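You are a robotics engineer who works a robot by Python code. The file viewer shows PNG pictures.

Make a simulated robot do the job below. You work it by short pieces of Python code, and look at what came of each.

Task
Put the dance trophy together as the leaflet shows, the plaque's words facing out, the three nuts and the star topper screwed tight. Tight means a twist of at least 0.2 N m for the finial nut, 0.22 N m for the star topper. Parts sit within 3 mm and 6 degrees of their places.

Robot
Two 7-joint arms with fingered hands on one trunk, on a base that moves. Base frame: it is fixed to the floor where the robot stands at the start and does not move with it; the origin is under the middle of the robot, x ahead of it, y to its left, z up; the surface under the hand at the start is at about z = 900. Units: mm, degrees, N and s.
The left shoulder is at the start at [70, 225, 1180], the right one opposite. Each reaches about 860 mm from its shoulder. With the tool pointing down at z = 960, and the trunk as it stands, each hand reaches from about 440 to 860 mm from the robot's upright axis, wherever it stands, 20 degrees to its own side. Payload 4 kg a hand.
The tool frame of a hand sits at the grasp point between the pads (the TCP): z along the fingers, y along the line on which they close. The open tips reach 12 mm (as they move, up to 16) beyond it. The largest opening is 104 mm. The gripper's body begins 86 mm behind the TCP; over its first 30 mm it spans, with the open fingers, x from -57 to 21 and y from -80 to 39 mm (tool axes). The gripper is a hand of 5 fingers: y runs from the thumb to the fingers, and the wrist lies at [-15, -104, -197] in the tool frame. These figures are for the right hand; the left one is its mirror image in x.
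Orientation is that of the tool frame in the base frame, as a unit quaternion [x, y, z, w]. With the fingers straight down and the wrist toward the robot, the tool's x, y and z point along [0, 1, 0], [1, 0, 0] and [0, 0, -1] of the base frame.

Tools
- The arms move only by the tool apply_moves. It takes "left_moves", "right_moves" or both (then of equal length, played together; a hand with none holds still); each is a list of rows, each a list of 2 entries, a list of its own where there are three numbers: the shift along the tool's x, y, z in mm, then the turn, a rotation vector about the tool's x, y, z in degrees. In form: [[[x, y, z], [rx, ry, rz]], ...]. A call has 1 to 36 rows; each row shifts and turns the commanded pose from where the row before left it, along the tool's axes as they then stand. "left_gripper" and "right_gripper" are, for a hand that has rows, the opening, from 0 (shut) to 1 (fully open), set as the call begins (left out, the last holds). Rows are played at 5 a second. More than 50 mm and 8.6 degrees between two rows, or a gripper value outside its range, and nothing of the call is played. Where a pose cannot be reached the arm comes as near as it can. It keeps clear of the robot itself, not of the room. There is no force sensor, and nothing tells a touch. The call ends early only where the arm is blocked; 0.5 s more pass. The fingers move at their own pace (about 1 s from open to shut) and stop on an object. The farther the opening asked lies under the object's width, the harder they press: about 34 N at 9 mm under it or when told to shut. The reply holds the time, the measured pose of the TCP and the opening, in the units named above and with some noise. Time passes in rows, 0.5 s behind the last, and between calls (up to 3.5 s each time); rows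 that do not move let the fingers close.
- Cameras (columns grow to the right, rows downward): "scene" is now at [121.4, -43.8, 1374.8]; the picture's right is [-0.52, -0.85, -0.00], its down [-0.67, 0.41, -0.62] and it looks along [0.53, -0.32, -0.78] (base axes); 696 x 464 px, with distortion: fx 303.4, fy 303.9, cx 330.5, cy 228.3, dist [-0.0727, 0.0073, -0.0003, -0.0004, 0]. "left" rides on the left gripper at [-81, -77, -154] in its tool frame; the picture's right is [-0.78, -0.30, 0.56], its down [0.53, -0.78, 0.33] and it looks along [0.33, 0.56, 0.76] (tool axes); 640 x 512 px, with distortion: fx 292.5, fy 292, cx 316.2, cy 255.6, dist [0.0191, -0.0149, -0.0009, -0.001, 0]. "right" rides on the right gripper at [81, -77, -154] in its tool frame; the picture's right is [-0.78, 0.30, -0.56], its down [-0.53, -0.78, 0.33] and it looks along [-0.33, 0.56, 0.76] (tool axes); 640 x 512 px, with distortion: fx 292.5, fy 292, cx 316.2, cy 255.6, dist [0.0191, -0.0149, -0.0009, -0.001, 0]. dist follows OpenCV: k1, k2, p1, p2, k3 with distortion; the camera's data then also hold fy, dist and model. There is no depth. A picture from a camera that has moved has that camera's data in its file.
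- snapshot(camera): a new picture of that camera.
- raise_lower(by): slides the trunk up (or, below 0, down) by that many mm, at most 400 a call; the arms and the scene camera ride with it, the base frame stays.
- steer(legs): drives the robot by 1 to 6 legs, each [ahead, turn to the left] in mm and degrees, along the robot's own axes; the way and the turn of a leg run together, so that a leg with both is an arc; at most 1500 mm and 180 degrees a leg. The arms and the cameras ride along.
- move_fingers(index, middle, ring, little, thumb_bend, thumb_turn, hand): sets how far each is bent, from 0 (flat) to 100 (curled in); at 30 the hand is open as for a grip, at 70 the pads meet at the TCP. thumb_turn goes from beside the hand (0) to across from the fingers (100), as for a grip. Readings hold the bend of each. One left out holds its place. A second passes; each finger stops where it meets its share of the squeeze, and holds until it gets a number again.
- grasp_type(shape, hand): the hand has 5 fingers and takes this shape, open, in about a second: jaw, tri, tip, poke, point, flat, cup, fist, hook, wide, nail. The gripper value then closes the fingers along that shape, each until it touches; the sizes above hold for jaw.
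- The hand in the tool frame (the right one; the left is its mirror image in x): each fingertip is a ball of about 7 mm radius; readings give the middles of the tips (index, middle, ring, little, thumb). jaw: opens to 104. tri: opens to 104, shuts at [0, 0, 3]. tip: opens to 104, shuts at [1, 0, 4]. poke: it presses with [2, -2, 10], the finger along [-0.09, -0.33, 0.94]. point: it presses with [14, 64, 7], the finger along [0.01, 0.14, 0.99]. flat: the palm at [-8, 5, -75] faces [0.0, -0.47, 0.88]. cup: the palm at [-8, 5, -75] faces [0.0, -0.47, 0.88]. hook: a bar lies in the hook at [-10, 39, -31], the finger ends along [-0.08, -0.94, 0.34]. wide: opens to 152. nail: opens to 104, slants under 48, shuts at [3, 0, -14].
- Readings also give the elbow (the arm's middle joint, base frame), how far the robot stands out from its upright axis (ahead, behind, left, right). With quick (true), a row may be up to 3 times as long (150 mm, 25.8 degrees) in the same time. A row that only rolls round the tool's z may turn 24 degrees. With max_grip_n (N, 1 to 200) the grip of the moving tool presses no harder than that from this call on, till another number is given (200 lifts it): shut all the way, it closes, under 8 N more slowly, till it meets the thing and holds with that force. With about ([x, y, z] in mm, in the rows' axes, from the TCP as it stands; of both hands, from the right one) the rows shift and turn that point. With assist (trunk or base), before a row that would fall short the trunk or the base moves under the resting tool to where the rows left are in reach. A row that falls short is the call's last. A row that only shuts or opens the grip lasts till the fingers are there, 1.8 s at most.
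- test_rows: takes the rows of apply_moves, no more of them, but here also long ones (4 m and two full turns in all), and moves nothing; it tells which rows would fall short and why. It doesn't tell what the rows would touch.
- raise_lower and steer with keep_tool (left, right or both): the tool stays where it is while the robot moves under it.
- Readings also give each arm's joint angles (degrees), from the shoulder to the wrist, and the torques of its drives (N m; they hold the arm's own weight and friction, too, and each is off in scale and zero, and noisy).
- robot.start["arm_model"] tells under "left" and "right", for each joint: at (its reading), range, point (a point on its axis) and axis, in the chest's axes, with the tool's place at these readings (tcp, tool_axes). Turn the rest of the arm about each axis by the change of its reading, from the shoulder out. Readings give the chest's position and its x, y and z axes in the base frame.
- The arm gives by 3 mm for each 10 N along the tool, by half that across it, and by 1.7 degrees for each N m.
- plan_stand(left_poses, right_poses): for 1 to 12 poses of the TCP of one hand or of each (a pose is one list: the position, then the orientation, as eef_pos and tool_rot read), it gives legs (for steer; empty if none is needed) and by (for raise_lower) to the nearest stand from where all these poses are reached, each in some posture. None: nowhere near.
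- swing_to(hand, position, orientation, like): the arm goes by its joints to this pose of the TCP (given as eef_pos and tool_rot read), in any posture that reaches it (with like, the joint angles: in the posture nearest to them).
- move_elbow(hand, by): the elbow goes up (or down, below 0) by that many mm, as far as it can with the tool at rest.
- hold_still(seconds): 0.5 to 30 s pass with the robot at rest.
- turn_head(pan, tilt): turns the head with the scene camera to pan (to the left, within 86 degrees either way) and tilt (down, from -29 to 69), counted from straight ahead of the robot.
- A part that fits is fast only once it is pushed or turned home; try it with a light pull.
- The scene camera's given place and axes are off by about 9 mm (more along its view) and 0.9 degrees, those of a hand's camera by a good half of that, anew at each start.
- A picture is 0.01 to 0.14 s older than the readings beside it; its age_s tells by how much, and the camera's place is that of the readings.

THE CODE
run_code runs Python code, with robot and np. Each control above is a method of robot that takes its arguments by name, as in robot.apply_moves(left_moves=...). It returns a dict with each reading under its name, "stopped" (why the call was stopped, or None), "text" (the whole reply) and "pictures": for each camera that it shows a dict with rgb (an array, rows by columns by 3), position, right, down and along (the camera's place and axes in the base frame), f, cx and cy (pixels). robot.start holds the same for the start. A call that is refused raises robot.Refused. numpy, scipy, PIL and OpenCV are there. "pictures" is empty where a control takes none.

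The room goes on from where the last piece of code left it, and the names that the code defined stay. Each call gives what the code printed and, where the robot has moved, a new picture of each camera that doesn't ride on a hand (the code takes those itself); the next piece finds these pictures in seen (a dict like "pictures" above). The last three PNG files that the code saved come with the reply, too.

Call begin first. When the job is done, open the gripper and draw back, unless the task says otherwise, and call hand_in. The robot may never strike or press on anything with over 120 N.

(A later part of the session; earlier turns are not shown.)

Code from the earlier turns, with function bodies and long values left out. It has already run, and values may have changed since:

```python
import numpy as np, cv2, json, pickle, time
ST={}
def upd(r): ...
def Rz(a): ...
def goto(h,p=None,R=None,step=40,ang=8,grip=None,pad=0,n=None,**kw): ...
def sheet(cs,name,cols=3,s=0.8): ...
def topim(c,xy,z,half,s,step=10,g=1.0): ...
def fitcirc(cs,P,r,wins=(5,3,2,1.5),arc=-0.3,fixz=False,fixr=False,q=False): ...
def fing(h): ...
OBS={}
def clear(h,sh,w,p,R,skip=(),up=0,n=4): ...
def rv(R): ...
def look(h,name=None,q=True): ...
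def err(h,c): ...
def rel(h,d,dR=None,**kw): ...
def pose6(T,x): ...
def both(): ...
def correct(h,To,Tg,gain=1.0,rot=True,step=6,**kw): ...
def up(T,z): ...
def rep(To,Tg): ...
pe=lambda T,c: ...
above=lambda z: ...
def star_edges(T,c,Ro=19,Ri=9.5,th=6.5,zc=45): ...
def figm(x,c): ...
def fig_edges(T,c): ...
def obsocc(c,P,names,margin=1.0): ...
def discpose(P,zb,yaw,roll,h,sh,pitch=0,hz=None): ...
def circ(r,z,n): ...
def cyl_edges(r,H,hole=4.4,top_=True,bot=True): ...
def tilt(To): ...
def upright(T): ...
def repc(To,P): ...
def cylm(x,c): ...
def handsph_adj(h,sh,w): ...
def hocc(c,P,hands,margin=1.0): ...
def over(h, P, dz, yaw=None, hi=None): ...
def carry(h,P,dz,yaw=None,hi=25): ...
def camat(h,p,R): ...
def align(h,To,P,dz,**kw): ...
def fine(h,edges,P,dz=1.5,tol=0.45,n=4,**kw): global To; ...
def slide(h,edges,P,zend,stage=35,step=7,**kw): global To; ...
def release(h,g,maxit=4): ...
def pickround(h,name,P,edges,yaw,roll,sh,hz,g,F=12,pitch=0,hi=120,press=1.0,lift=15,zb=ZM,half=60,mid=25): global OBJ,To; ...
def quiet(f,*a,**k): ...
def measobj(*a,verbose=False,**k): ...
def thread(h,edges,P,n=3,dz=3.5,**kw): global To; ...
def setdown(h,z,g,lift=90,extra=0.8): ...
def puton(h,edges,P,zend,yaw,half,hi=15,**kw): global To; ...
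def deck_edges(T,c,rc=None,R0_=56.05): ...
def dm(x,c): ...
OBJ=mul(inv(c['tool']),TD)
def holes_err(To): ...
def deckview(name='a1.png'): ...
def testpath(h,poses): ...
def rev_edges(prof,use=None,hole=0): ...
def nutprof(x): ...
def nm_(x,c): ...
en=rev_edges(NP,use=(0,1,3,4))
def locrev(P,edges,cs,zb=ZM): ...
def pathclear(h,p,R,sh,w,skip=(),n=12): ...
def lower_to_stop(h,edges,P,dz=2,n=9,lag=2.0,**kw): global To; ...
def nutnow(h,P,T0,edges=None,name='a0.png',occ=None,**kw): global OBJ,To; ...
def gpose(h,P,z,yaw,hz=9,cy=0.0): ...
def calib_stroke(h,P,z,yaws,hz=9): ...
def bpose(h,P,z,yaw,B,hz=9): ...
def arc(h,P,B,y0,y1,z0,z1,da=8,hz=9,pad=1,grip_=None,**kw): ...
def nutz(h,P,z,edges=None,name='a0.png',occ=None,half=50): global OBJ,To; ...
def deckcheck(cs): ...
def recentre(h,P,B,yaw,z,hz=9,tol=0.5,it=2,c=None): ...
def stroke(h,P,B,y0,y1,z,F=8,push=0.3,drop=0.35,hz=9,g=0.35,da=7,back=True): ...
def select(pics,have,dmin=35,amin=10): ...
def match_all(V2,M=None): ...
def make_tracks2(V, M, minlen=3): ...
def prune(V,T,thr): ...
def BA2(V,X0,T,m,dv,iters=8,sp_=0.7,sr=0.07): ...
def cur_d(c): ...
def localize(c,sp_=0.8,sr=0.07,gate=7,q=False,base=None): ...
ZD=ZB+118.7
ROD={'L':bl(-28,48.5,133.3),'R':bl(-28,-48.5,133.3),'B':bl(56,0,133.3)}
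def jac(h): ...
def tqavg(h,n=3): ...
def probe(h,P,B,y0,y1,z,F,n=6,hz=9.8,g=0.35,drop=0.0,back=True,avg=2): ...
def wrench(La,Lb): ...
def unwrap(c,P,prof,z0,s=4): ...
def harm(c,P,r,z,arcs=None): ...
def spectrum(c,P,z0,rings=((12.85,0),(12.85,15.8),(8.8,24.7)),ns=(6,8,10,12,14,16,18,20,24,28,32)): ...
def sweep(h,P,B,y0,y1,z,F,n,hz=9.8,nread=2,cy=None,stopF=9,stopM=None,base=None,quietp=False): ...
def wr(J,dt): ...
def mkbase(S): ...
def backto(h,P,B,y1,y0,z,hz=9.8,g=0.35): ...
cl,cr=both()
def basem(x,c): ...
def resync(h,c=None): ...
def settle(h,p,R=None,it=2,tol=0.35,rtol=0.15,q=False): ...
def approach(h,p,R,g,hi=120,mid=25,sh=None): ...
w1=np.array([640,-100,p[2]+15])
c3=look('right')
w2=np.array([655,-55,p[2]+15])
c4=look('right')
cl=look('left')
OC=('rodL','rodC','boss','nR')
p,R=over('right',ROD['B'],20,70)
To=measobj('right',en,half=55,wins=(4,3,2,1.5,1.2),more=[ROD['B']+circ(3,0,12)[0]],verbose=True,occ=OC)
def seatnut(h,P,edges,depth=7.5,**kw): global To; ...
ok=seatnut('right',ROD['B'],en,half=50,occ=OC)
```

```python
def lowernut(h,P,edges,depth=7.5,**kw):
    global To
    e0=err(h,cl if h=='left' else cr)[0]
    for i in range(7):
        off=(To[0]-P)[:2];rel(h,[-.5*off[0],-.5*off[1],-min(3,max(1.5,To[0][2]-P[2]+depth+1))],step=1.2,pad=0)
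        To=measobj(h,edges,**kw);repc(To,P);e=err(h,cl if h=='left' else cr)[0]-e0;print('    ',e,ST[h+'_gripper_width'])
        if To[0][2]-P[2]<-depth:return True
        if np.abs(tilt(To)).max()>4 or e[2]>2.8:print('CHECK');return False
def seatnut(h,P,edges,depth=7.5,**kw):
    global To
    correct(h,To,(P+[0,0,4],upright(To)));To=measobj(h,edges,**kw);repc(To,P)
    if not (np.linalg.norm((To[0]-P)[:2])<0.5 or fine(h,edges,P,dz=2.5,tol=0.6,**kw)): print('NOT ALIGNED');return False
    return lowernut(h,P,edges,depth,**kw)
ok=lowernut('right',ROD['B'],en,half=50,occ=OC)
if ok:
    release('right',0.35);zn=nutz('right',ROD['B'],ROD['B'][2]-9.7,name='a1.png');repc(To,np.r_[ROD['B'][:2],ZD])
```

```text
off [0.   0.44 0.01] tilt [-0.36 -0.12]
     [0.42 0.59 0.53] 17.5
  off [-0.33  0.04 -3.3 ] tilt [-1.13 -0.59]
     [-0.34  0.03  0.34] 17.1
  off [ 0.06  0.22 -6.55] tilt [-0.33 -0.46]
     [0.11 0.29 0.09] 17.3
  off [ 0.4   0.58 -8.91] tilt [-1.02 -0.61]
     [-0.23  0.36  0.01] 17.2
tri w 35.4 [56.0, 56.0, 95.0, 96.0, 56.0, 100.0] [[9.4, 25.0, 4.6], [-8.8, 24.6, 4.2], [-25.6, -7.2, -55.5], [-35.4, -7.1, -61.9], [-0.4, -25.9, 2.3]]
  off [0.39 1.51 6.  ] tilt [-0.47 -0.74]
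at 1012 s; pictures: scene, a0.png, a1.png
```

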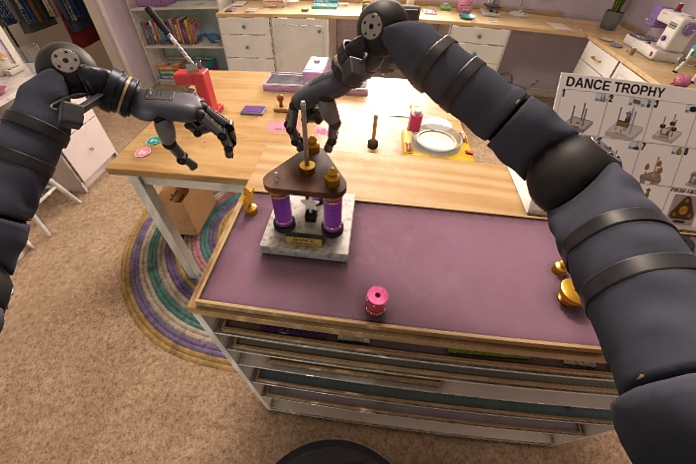

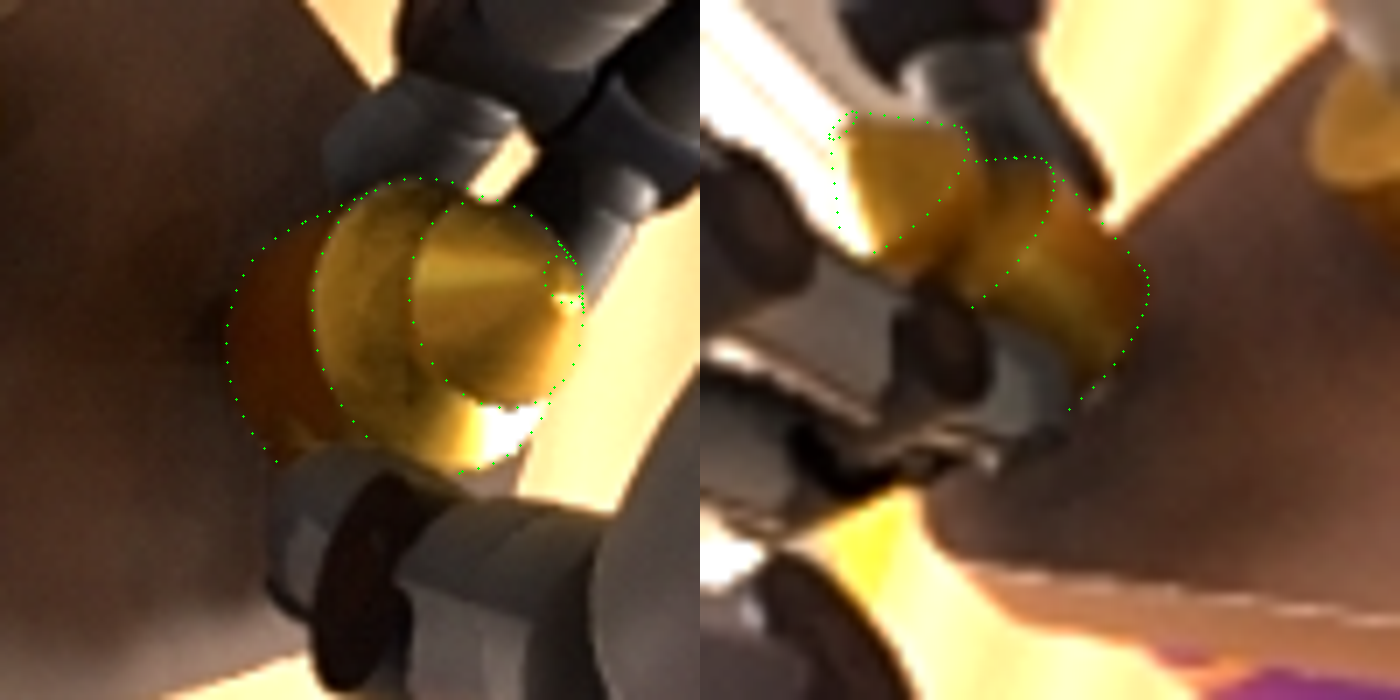

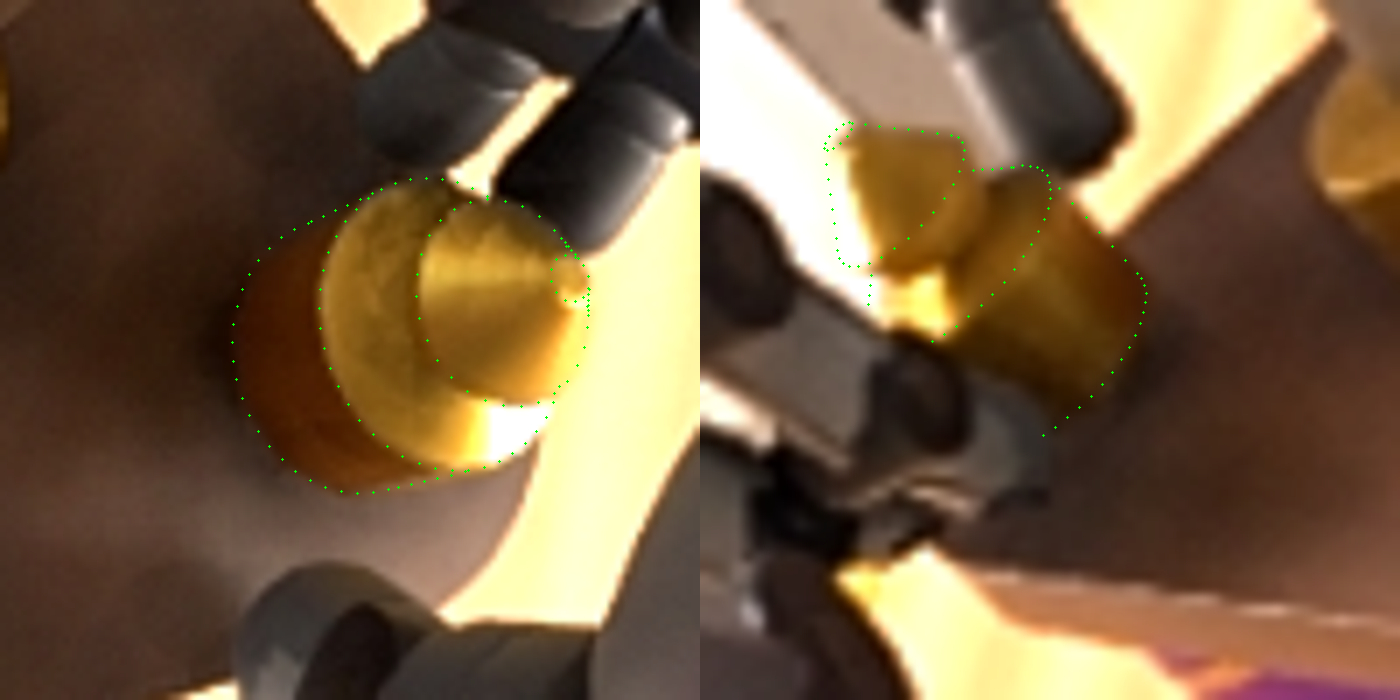

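```python
import inspect
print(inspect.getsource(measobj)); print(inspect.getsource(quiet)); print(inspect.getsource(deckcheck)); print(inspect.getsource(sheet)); print(nutprof)
print(OBS.keys())
h='right';P=ROD['B']
zn=nutz(h,P,ZD+5);print(zn-ZD,To[0]-P,tilt(To))
```

```text
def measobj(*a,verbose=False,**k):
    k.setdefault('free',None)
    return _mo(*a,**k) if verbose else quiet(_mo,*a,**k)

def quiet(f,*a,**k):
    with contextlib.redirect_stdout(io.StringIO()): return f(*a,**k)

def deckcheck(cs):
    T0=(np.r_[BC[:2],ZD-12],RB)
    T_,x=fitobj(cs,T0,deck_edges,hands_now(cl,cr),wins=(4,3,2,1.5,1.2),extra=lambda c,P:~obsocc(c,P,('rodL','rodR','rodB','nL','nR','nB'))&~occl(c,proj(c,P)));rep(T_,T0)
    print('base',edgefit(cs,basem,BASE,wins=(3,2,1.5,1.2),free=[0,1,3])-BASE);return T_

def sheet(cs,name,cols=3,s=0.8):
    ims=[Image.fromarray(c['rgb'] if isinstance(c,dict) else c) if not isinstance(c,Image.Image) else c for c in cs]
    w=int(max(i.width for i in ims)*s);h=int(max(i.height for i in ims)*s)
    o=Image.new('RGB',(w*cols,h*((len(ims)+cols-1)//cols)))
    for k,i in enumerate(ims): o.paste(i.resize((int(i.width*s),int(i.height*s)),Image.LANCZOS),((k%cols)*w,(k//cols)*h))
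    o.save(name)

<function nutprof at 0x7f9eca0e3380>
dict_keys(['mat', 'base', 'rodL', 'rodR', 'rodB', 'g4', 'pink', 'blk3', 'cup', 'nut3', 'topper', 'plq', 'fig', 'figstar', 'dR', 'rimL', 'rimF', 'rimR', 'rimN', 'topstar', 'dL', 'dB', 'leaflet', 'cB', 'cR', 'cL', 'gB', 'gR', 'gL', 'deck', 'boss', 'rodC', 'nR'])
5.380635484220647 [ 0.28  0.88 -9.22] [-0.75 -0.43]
at 1012 s; pictures: a0.png
```

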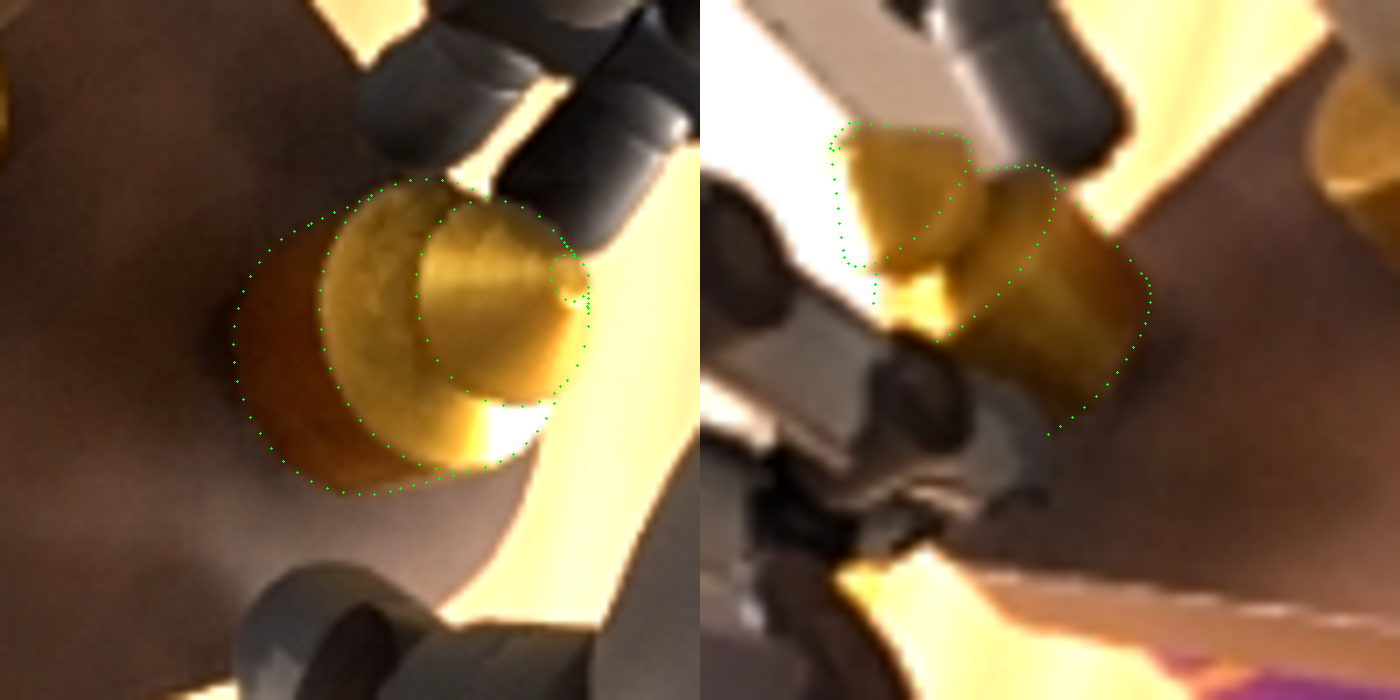

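```python
h='right';P=ROD['B'].copy();y0,y1=112,30
BS={y0:(np.zeros(3),np.eye(3)),y1:(np.zeros(3),np.eye(3))}
zn=ZD+5.0
for y in (112,90,70,50,30): print(y,clear(h,'tri',40,*gpose(h,P,zn,y,9.8),skip=('deck','rodB','gB','cB'),n=2))
e=recentre(h,P,BS,70,zn+0.8,9.8);print(e,BS[y0][0])
arc(h,P,BS,70,y0,zn+0.8,zn+0.8,hz=9.8,pad=2)
for i in range(2):
    stroke(h,P,BS,y0,y1,zn,F=8,hz=9.8);zn-=0.28
z_=nutz(h,P,zn);print(z_-ZD,zn-ZD,To[0]-P,tilt(To),ST['right_elbow'],ST['right_joint angles'])
```

```text
112 [(15.5, 'boss', 'index', 0), (20.7, 'rodC', 'palm', 0)]
90 [(27.7, 'boss', 'index', 0), (27.8, 'rodC', 'palm', 0)]
70 [(29.3, 'rodC', 'palm', 0), (37.7, 'boss', 'index', 0)]
50 [(24.1, 'rodC', 'palm', 0), (29.2, 'boss', 'thumb', 0)]
30 [(13.5, 'rodC', 'palm', 0), (19.0, 'boss', 'thumb', 0)]
[ 0.25  0.17 -0.42] [-1.41 -2.    0.03]
  start [-0.32 -0.07  0.98] end [ 1.83  1.6  -0.35] w 16.5 16.8 tips dx [ 0.   0.  -1.6] lag 0.87 tq [-0.52, 0.3, 0.22]
  start [-0.06 -0.24  0.26] end [0.64 4.8  1.89] w 18.0 17.7 tips dx [-0.4  0.2 -0.1] lag 0.86 tq [-1.11, 1.18, 0.24]
5.171644035901409 4.440000000000055 [-0.03  0.56 -9.43] [-0.82 -0.18] [399.6, -195.0, 1216.6] [94.3, -2.2, -69.1, 20.2, 109.1, -99.0, -83.5]
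at 1037 s; pictures: scene, a0.png
```

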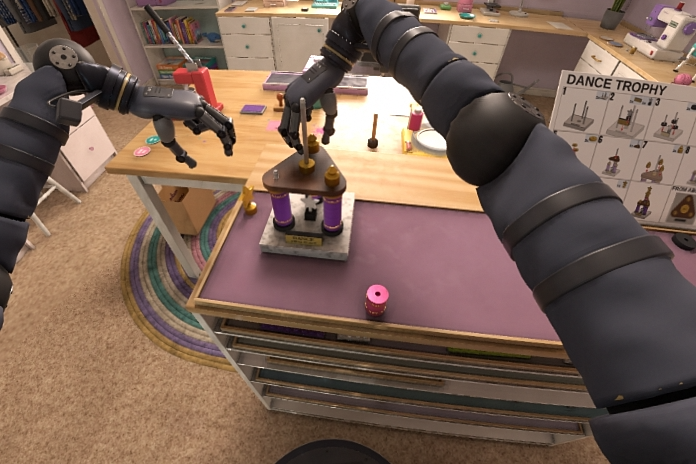

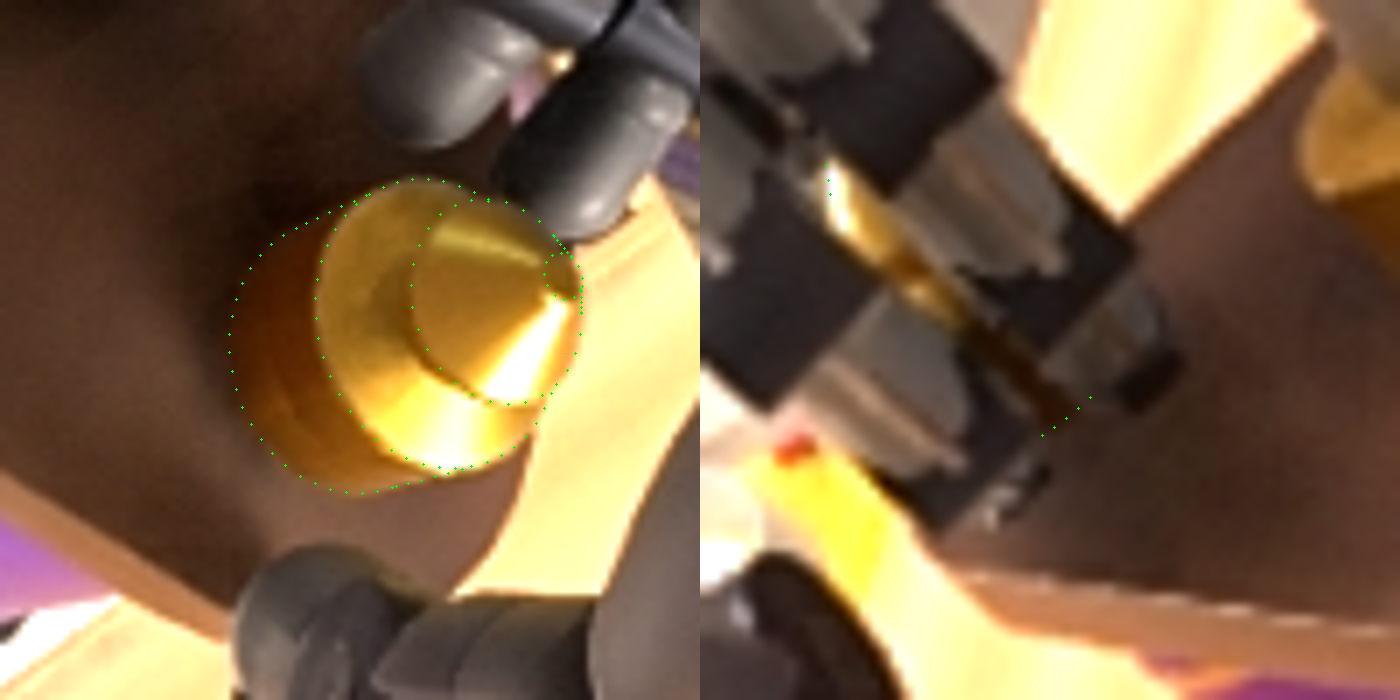

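```python
cl,cr=both();T_=deckcheck([cl,cr])
print([ (j['range']) for j in robot.start['arm_model']['right']['joints']] if 'joints' in robot.start['arm_model']['right'] else robot.start['arm_model']['right'])
print(err('right',cr),BS[y0][0]);print(ST['chest position'])
```

```text
  views 2 n 443 med px 0.22 sd [0.04 0.07 0.07 0.1  0.04 0.08]
obj err [0.27 0.61 0.64] rot [ 0.31 -0.07 -0.23]
  views 2 n 122 med px 0.18 base [ 0.06 -0.03  0.    0.07  0.    0.  ]
{'at': [5.34, 78.82, 52.94, 109.12, 87.43, -112.62, 10.93], 'range': [[-66.0, 170.0], [-23.0, 147.0], [-147.0, 147.0], [2.0, 144.0], [-164.0, 164.0], [-115.0, 115.0], [-172.0, 172.0]], 'point': [[69.8, -154.7, 0.1], [69.8, -224.7, 0.1], [71.6, -321.9, -19.0], [86.3, -551.6, -46.8], [138.9, -553.8, 39.6], [242.7, -516.8, 219.4], [275.8, -516.8, 175.4]], 'axis': [[0.0, -1.0, 0.0002], [-0.9956, 0.0, -0.0932], [0.0181, -0.9811, -0.1929], [-0.8496, -0.1168, 0.5144], [0.4921, 0.1752, 0.8527], [0.1515, -0.9818, 0.1144], [0.602, -0.0001, -0.7985]], 'slides': [False, False, False, False, False, False, False], 'tcp': [347.1, -501.9, 22.1], 'tool_axes': [[-0.0001, 1.0, -0.0002], [1.0, 0.0001, 0.0002], [0.0002, -0.0002, -1.0]]}
(array([0.79, 0.04, 1.8 ]), array([-0.09,  0.08, -0.12])) [ 0.71 -0.55 -0.47]
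[-0.8, -0.0, 1183.9]
at 1037 s; pictures: none, as the robot has not moved
```

```python
zn=ZD+4.8
arc(h,P,BS,112,70,zn+1.5,zn+1.5,hz=9.8,pad=2)
r=upd(robot.move_elbow(hand='right',by=-70));print(r['stopped'],ST['right_elbow'],ST['right_joint angles'])
e=recentre(h,P,BS,70,zn+0.8,9.8);print(e)
def freepath(h,P,B,ys,z,hz=9.8):
    out=[]
    for a,b in zip(ys[:-1],ys[1:]):
        arc(h,P,B,a,b,z,z,hz=hz,pad=2);c=look(h);p,R=gpose(h,P,z,b,hz);e=c['tool'][0]-p
        print(b,e,rv(c['tool'][1]@R.T),ST[h+'_elbow'],ST[h+'_joint angles'],ST['chest position']);out.append(e)
    return out
freepath(h,P,BS,[70,100,76,52,28,100,76,52,28],zn+0.8)
```

```text
None [391.8, -283.5, 1136.0] [78.6, 12.7, -49.9, 65.0, 78.0, -84.3, -25.7]
[-0.66 -1.17 -0.4 ]
100 [-0.96 -1.5  -0.25] [ 0.17 -0.21 -0.32] [399.3, -234.2, 1165.1] [84.2, 4.3, -48.1, 41.6, 88.2, -96.4, -63.1] [0.7, -0.0, 1187.6]
76 [-1.14 -0.64 -0.3 ] [ 0.26 -0.12 -0.06] [390.0, -275.4, 1134.9] [78.4, 11.7, -48.2, 62.2, 80.1, -86.5, -32.8] [0.8, -0.0, 1187.6]
52 [ 0.48  0.48 -0.6 ] [ 0.06 -0.05 -0.42] [386.0, -300.5, 1128.4] [76.6, 15.7, -51.9, 75.3, 67.7, -81.5, -2.3] [-0.1, 0.1, 1189.7]
28 [ 1.26  0.05 -0.94] [ 0.29  0.04 -0.21] [388.3, -293.6, 1127.1] [76.6, 15.5, -54.8, 82.1, 53.3, -85.2, 26.2] [-0.2, 0.1, 1189.7]
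100 [-0.6  -2.32  0.23] [ 0.06  0.05 -0.32] [397.9, -235.7, 1168.6] [84.0, 4.1, -47.6, 41.1, 87.6, -96.6, -63.4] [-0.2, -0.2, 1189.7]
76 [-1.04 -1.02 -0.81] [ 0.28  0.08 -0.16] [391.5, -279.2, 1139.5] [79.2, 12.2, -50.0, 61.8, 81.8, -85.6, -32.9] [-0.3, 0.0, 1188.0]
52 [ 1.41  0.56 -0.33] [ 0.2  -0.06 -0.31] [388.1, -301.6, 1127.5] [77.2, 15.8, -52.5, 74.9, 68.5, -81.0, -2.4] [-0.3, 0.2, 1188.0]
28 [1.01 0.06 0.61] [ 0.33  0.07 -0.37] [389.0, -300.8, 1133.2] [78.1, 16.1, -56.7, 82.0, 55.0, -84.3, 27.2] [-0.1, 0.1, 1188.0]
at 1052 s; pictures: scene
```

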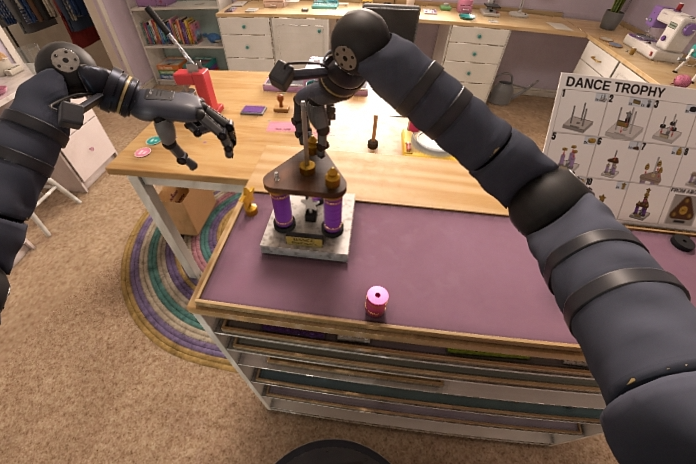

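```python
b0,r0_=BS[112]
BS={100:(b0-np.array([-0.8,-1.9,0]),r0_),76:(b0-np.array([-1.0,-0.8,-0.5]),r0_),52:(b0-np.array([0.8,0.4,-0.45]),r0_),28:(b0-np.array([1.1,0.05,-0.2]),r0_)}
y0,y1=100,28
arc(h,P,BS,28,y0,zn+0.8,zn+0.8,hz=9.8,pad=2)
nst=2
for i in range(4):
    stroke(h,P,BS,y0,y1,zn,F=8,hz=9.6,drop=0.25);zn-=0.25;nst+=1
z_=nutz(h,P,zn);print(z_-ZD,zn-ZD,To[0]-P,tilt(To),ST['right_elbow'],ST['right_joint angles'])
```

```text
start [ 0.35  0.28 -0.02] end [ 0.17 -0.54 -0.13] w 17.6 19.2 tips dx [ 0.  -0.3 -0.5] lag -0.12 tq [-0.17, 0.1, 0.21]
  start [ 1.24 -0.51  0.3 ] end [0.8  0.83 0.37] w 17.3 16.5 tips dx [ 0.5 -0.7  0.4] lag 0.99 tq [-0.68, -0.54, 0.13]
  start [0.27 0.05 0.18] end [ 0.75 -0.36  0.35] w 17.2 16.3 tips dx [ 0.2  0.2 -0.4] lag -0.31 tq [-0.2, -0.38, 0.08]
  start [-0.44 -0.18  0.34] end [0.45 2.32 0.  ] w 15.8 15.2 tips dx [-0.5 -0.3 -0.1] lag 0.62 tq [-0.86, -0.2, 0.12]
3.7130639301706196 3.7999999999999545 [ -0.05   0.69 -10.89] [-0.24 -0.48] [398.5, -234.2, 1177.2] [85.5, 4.6, -52.6, 40.0, 92.4, -94.9, -64.1]
at 1096 s; pictures: scene, a0.png
```

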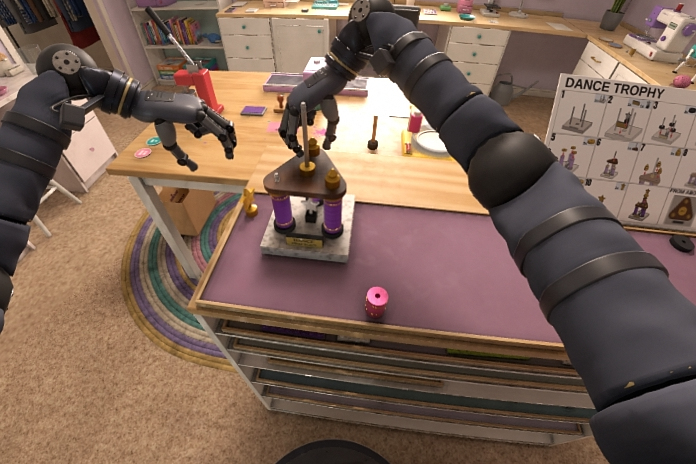

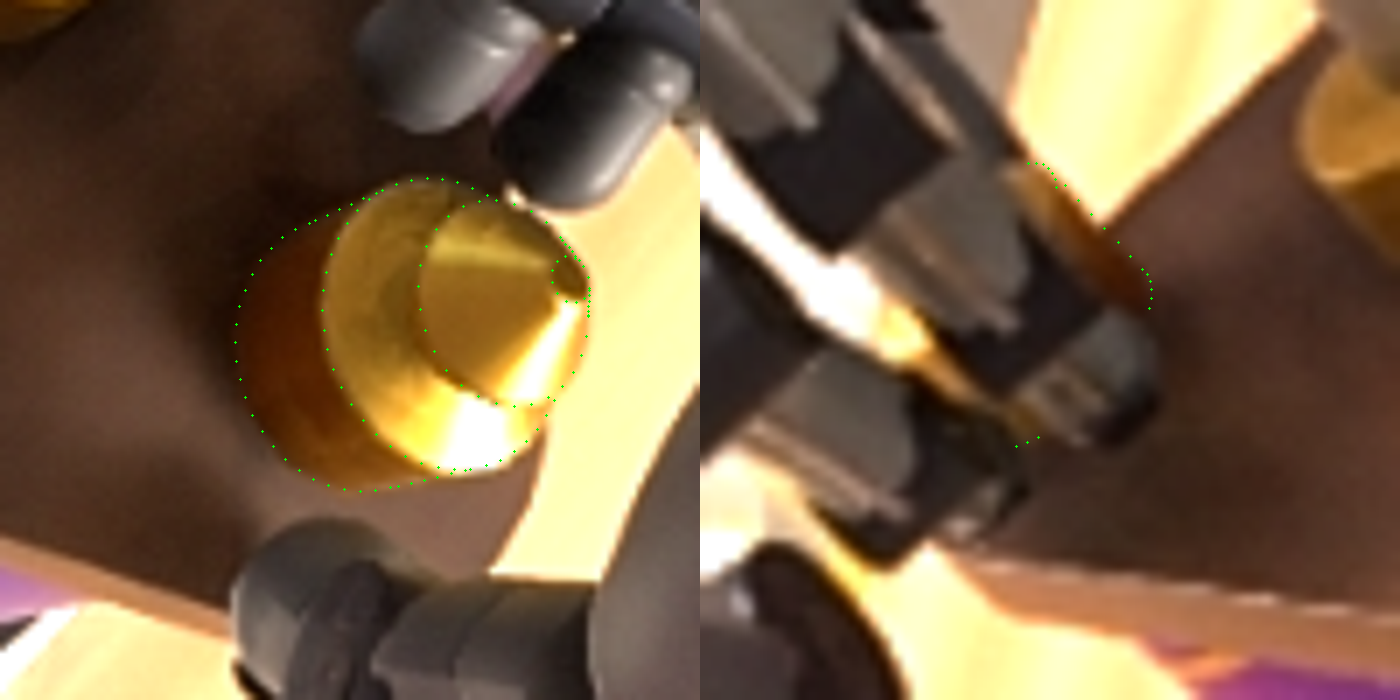

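```python
for i in range(7):
    if ST['right_elbow'][2]>1185:
        r=upd(robot.move_elbow(hand='right',by=-40));print('elbow',ST['right_elbow'])
    stroke(h,P,BS,y0,y1,zn,F=8,hz=9.6,drop=0.25);zn-=0.25;nst+=1
z_=nutz(h,P,zn);print(nst,z_-ZD,zn-ZD,To[0]-P,tilt(To),ST['right_elbow'],ST['right_joint angles'])
```

```text
start [ 0.32 -0.23 -0.06] end [ 1.31  0.63 -0.12] w 18.1 18.0 tips dx [-0.7 -0.2  1.8] lag 0.72 tq [-0.6, -0.23, 0.17]
  start [-0.4  -0.08  0.21] end [ 0.29 -0.29 -0.49] w 19.8 19.4 tips dx [ 1.2  0.  -1.4] lag -0.02 tq [-0.39, 0.13, 0.11]
  start [ 0.12 -0.22  0.  ] end [-0.   -0.12  0.19] w 19.5 18.3 tips dx [ 1.1 -1.  -0.2] lag -0.12 tq [-0.62, 0.13, 0.19]
  start [-0.3  -0.31 -0.01] end [ 0.4   0.43 -0.14] w 16.6 16.3 tips dx [0.  0.  0.2] lag -0.22 tq [-0.64, 0.34, 0.06]
  start [0.38 0.08 0.35] end [ 0.86 -0.62 -0.01] w 16.0 15.3 tips dx [ 0.3 -0.3  0.2] lag -0.17 tq [-0.29, -0.39, 0.15]
  start [0.03 0.29 0.07] end [ 0.14  0.07 -0.19] w 17.4 17.8 tips dx [-0.5  0.  -1. ] lag -0.32 tq [-0.52, 0.4, 0.13]
  start [-0.04  0.45  0.57] end [ 1.02 -0.43  0.06] w 15.1 15.9 tips dx [1.1 0.2 1. ] lag -0.62 tq [-0.26, -0.46, 0.09]
13 1.604721965879662 2.0499999999999545 [ -0.08   0.68 -13.  ] [-0.63 -0.59] [400.2, -240.9, 1179.8] [86.7, 5.8, -57.3, 40.6, 97.0, -93.0, -64.1]
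at 1166 s; pictures: scene, a0.png
```

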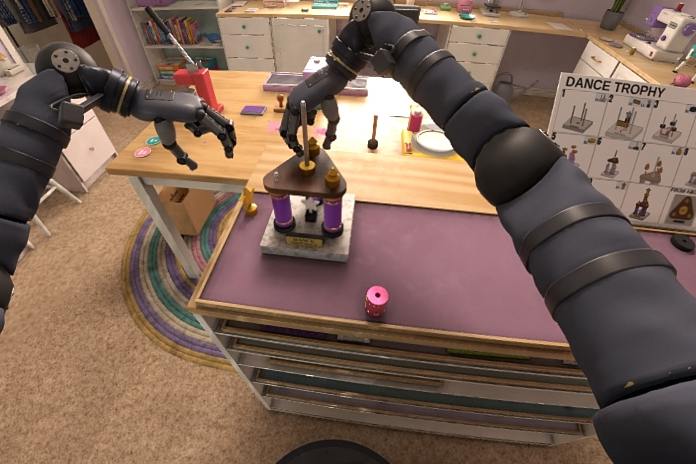

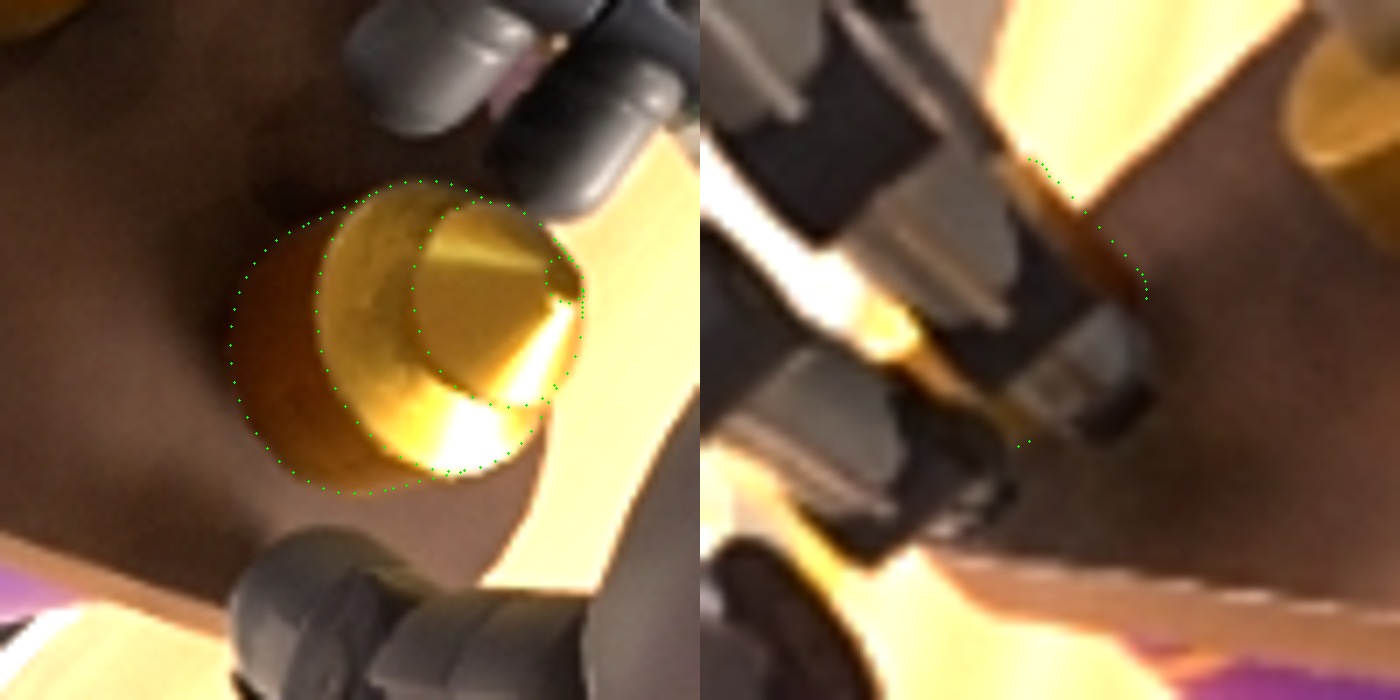

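```python
zn=ZD+1.8
for i in range(6):
    if ST['right_elbow'][2]>1185:
        r=upd(robot.move_elbow(hand='right',by=-40));print('elbow',ST['right_elbow'])
    stroke(h,P,BS,y0,y1,zn,F=8,hz=9.7,drop=0.25);zn=max(zn-0.25,ZD+0.3);nst+=1
    if i%2: z_=nutz(h,P,zn);print(nst,z_-ZD,zn-ZD,To[0]-P,tilt(To))
```

```text
start [ 0.36 -0.25  0.16] end [-0.54  2.5   0.43] w 17.8 17.1 tips dx [ 0.   0.2 -0.7] lag 0.63 tq [-0.75, -0.19, 0.1]
  start [-0.33  0.59 -0.13] end [ 0.61 -0.68 -0.17] w 19.6 20.3 tips dx [ 1.  -0.5  0.2] lag -0.51 tq [-0.19, 0.62, 0.33]
15 1.739775960741781 1.2999999999999545 [  0.06   0.44 -12.86] [-0.58 -0.19]
  start [-1.01  0.36 -0.05] end [ 0.38  1.76 -0.17] w 17.1 17.4 tips dx [0.9 0.7 0.1] lag 0.2 tq [-0.74, -0.61, 0.06]
  start [-0.18 -0.02  0.23] end [ 0.33 -0.28  0.42] w 15.4 14.5 tips dx [ 0.  -0.6  0. ] lag 0.22 tq [-0.58, -0.28, 0.06]
17 1.2547414386538094 0.7999999999999545 [  0.07   0.57 -13.35] [-0.42 -0.77]
  start [ 0.36  0.02 -0.39] end [-0.23 -0.16 -0.51] w 19.0 18.2 tips dx [ 0.  -1.3  0. ] lag 0.08 tq [-0.81, 0.42, 0.14]
  start [ 0.44 -0.16  0.21] end [ 0.56 -0.84 -0.43] w 18.6 19.4 tips dx [ 0.  -0.9 -1.3] lag -0.79 tq [-0.38, 0.1, 0.18]
19 0.5494688179469449 0.2999999999999545 [  0.05   0.58 -14.05] [-0.84 -0.38]
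at 1228 s; pictures: scene, a0.png
```

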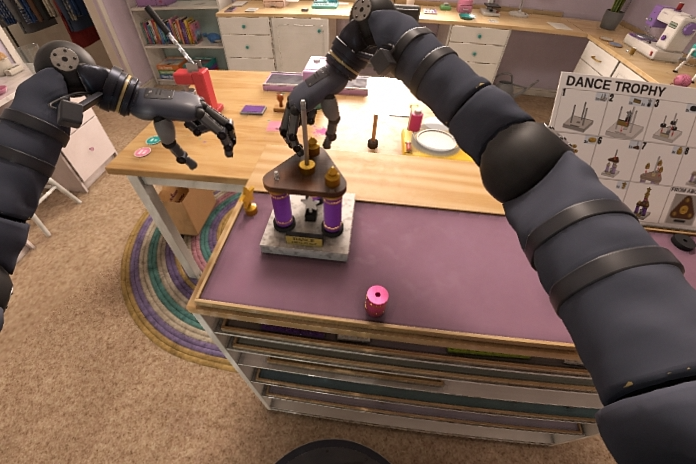

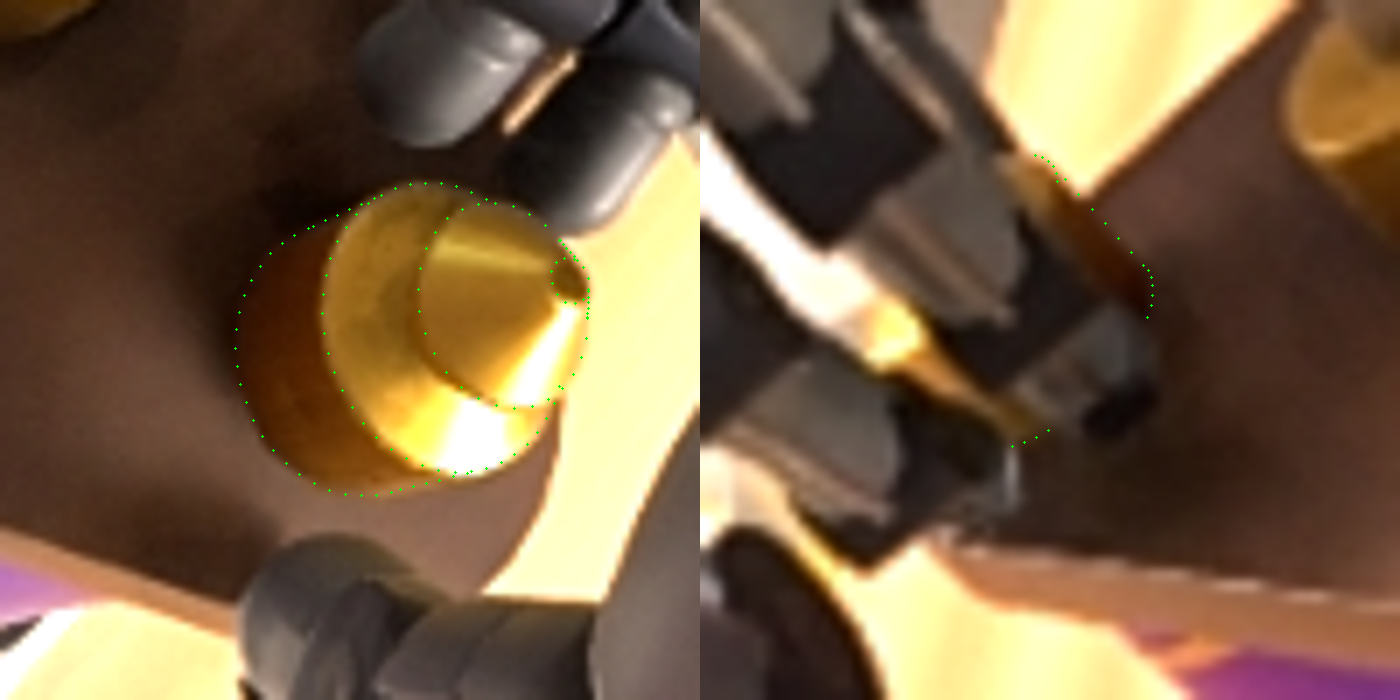

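```python
zn=ZD+0.3
arc(h,P,BS,100,94,zn,zn,hz=9.8,pad=2)
Sb=sweep(h,P,BS,94,29,zn,0,13,nread=2);bs=mkbase(Sb)
arc(h,P,BS,29,94,zn+.8,zn+.8,hz=9.8,pad=2)
S1=sweep(h,P,BS,94,29,zn,14,13,nread=2,base=bs)
ylast=S1[-1]['y'];backto(h,P,BS,ylast,94,zn)
z_=nutz(h,P,zn);print(z_-ZD,To[0]-P,tilt(To))
```

```text
baseline rms [0.24 0.24 0.14 0.09 0.03 0.03 0.02] read sd [0.3  0.33 0.11 0.15 0.05 0.05 0.03]
  F 14 w 10.1 [[8.6, 9.2, 4.1], [-8.9, 12.3, 4.6], [-0.6, -15.6, 2.5]]
  yaw 89 Mz [0.16 0.09] F [ 1.84 -1.54 -0.48] w 10.0 dx [0. 0. 0.] dy [0. 0. 0.]
  yaw 84 Mz [0.11 0.07] F [ 1.11 -3.22 -0.17] w 10.1 dx [ 0.   0.3 -0.1] dy [0.  0.4 1.2]
  yaw 79 Mz [0.13 0.11] F [ 1.21 -3.22 -1.86] w 10.2 dx [ 0.1  0.3 -0.9] dy [-1.2  0.4  0.3]
  yaw 74 Mz [0.13 0.03] F [ 0.87 -3.99 -0.3 ] w 10.0 dx [ 0.1 -0.8 -0.9] dy [-1.2  1.1  0.3]
  yaw 69 Mz [0.02 0.15] F [ 0.48 -3.49 -0.49] w 9.9 dx [ 0.1 -0.8  0.6] dy [-0.5  1.1  1. ]
  yaw 64 Mz [0.17 0.02] F [-1.57 -5.69 -0.77] w 10.0 dx [ 0.1 -0.8  0.5] dy [-0.5  1.1  1.5]
  yaw 59 Mz [0.07 0.01] F [-0.88 -1.51 -1.62] w 8.5 dx [ 1.8  0.1 -1.2] dy [ 1.9 -0.1  3.3]
  yaw 54 Mz [0.07 0.01] F [-0.31 -2.92 -1.06] w 7.6 dx [ 1.6  1.1 -0.9] dy [-0.6 -0.8  2.6]
  yaw 49 Mz [ 0.14 -0.02] F [-0.67 -2.97 -0.06] w 7.9 dx [ 0.7  1.1 -0.9] dy [ 1.2 -0.8  2.6]
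  yaw 44 Mz [0.22 0.05] F [-0.67 -2.79 -0.32] w 7.6 dx [ 0.7  1.1 -0.1] dy [ 1.2 -0.8  2.4]
  yaw 39 Mz [0.16 0.14] F [-0.42 -2.41  0.83] w 7.6 dx [ 0.7  1.1 -0.1] dy [ 1.2 -0.8  2.4]
  yaw 34 Mz [0.09 0.12] F [ 0.11 -2.72 -0.07] w 7.8 dx [0.7 1.1 0.2] dy [ 1.2 -0.8  2.8]
  yaw 29 Mz [0.18 0.06] F [-2.97 -3.71 -1.14] w 7.1 dx [1.1 1.1 1.8] dy [-0.7 -0.8  2.9]
0.5627363742264606 [  0.03   0.46 -14.04] [-0.64 -0.62]
at 1270 s; pictures: scene, a0.png
```

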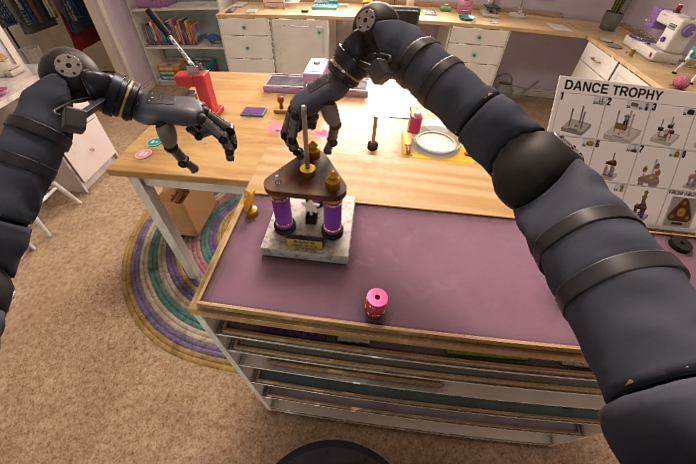

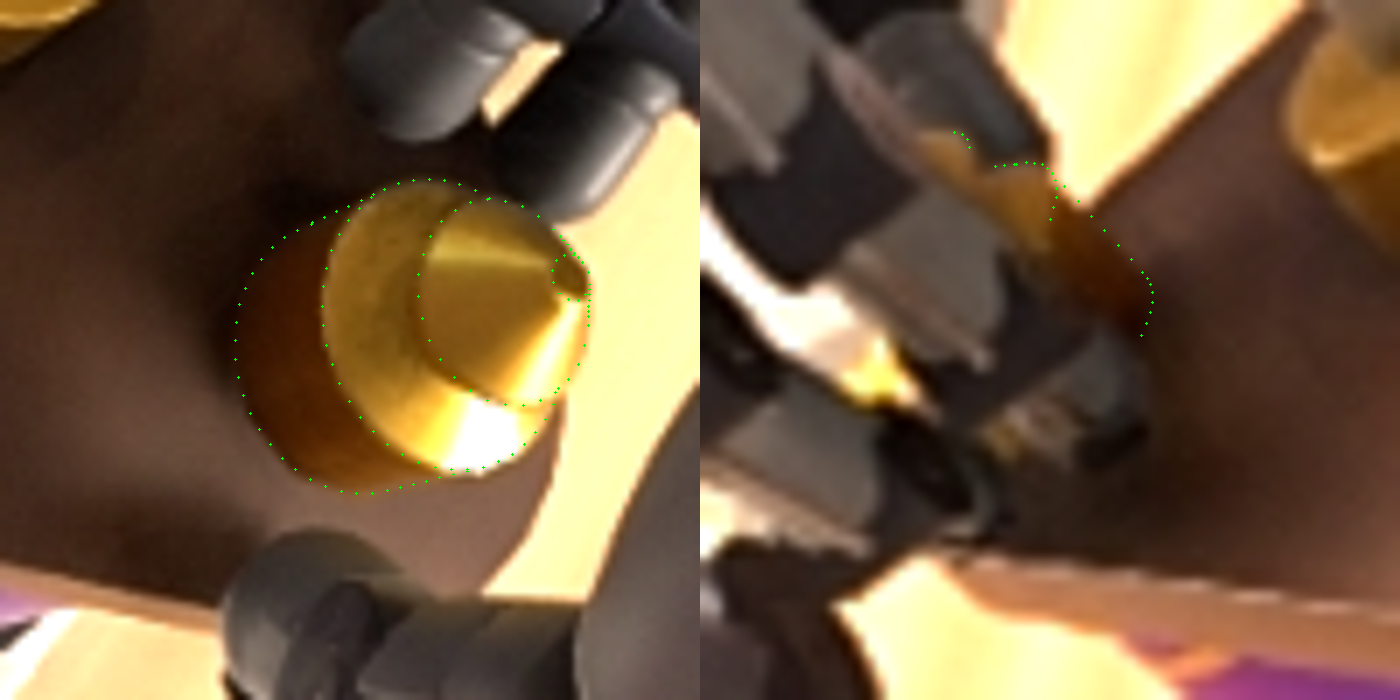

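```python
S1=sweep(h,P,BS,94,29,zn,16,13,nread=2,base=bs)
ylast=S1[-1]['y'];backto(h,P,BS,ylast,94,zn)
z_=nutz(h,P,zn);print(z_-ZD,To[0]-P,tilt(To))
```

```text
F 16 w 11.6 [[9.1, 10.4, 3.5], [-7.9, 13.4, 3.7], [1.7, -15.4, 3.3]]
  yaw 89 Mz [0.12 0.05] F [ 0.94 -1.77  1.25] w 10.7 dx [ 0.   0.  -2.3] dy [0.  0.  1.2]
  yaw 84 Mz [0.17 0.06] F [ 2.91 -1.34  2.08] w 10.7 dx [ 0.2 -0.1 -2.3] dy [-1.1  0.6  1.2]
  yaw 79 Mz [0.16 0.19] F [ 1.14 -2.18  2.46] w 10.7 dx [ 0.2 -0.3 -1.2] dy [-1.1 -0.4  1.9]
  yaw 74 Mz [0.13 0.06] F [-4.05 -2.13  0.94] w 10.6 dx [ 0.9 -2.9  0.5] dy [ 0.4 -2.7  1.3]
  yaw 69 Mz [0.15 0.11] F [-5.16 -1.03  1.09] w 10.4 dx [ 0.9 -1.1 -0.7] dy [ 0.4 -1.5  1.2]
  yaw 64 Mz [0.17 0.06] F [-4.9  -1.42  2.33] w 10.5 dx [ 0.7 -0.9 -2.2] dy [-0.7 -1.3  1.9]
  yaw 59 Mz [0.14 0.18] F [-4.97 -2.69  1.61] w 10.8 dx [ 0.2 -0.3 -2.5] dy [ 0.9 -0.2  1.2]
  yaw 54 Mz [0.12 0.21] F [-5.16 -2.51  1.33] w 10.9 dx [ 0.2 -0.3 -2.5] dy [ 0.9 -0.2  1.2]
  yaw 49 Mz [0.26 0.14] F [-6.9  -2.29  0.62] w 10.9 dx [ 0.2 -0.3 -2.1] dy [ 0.9 -0.2  1.5]
  yaw 44 Mz [0.3  0.22] F [-6.75 -2.65  0.33] w 11.1 dx [ 1.7 -0.3 -0.6] dy [ 0.6 -0.2  2. ]
  yaw 39 Mz [0.31 0.18] F [-7.07 -2.23  0.51] w 11.1 dx [ 1.2 -0.3 -0.1] dy [-1.4 -0.2  1.4]
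  yaw 34 Mz [0.23 0.24] F [-6.41 -1.71  0.3 ] w 11.1 dx [ 1.2 -0.3 -0.1] dy [-1.4 -0.2  1.4]
  yaw 29 Mz [0.26 0.26] F [-6.47 -1.4   2.38] w 11.1 dx [ 1.2 -0.3 -1. ] dy [-1.4 -0.2  1.8]
0.3821033922708921 [  0.04   0.39 -14.22] [-0.92 -0.48]
at 1294 s; pictures: scene, a0.png
```

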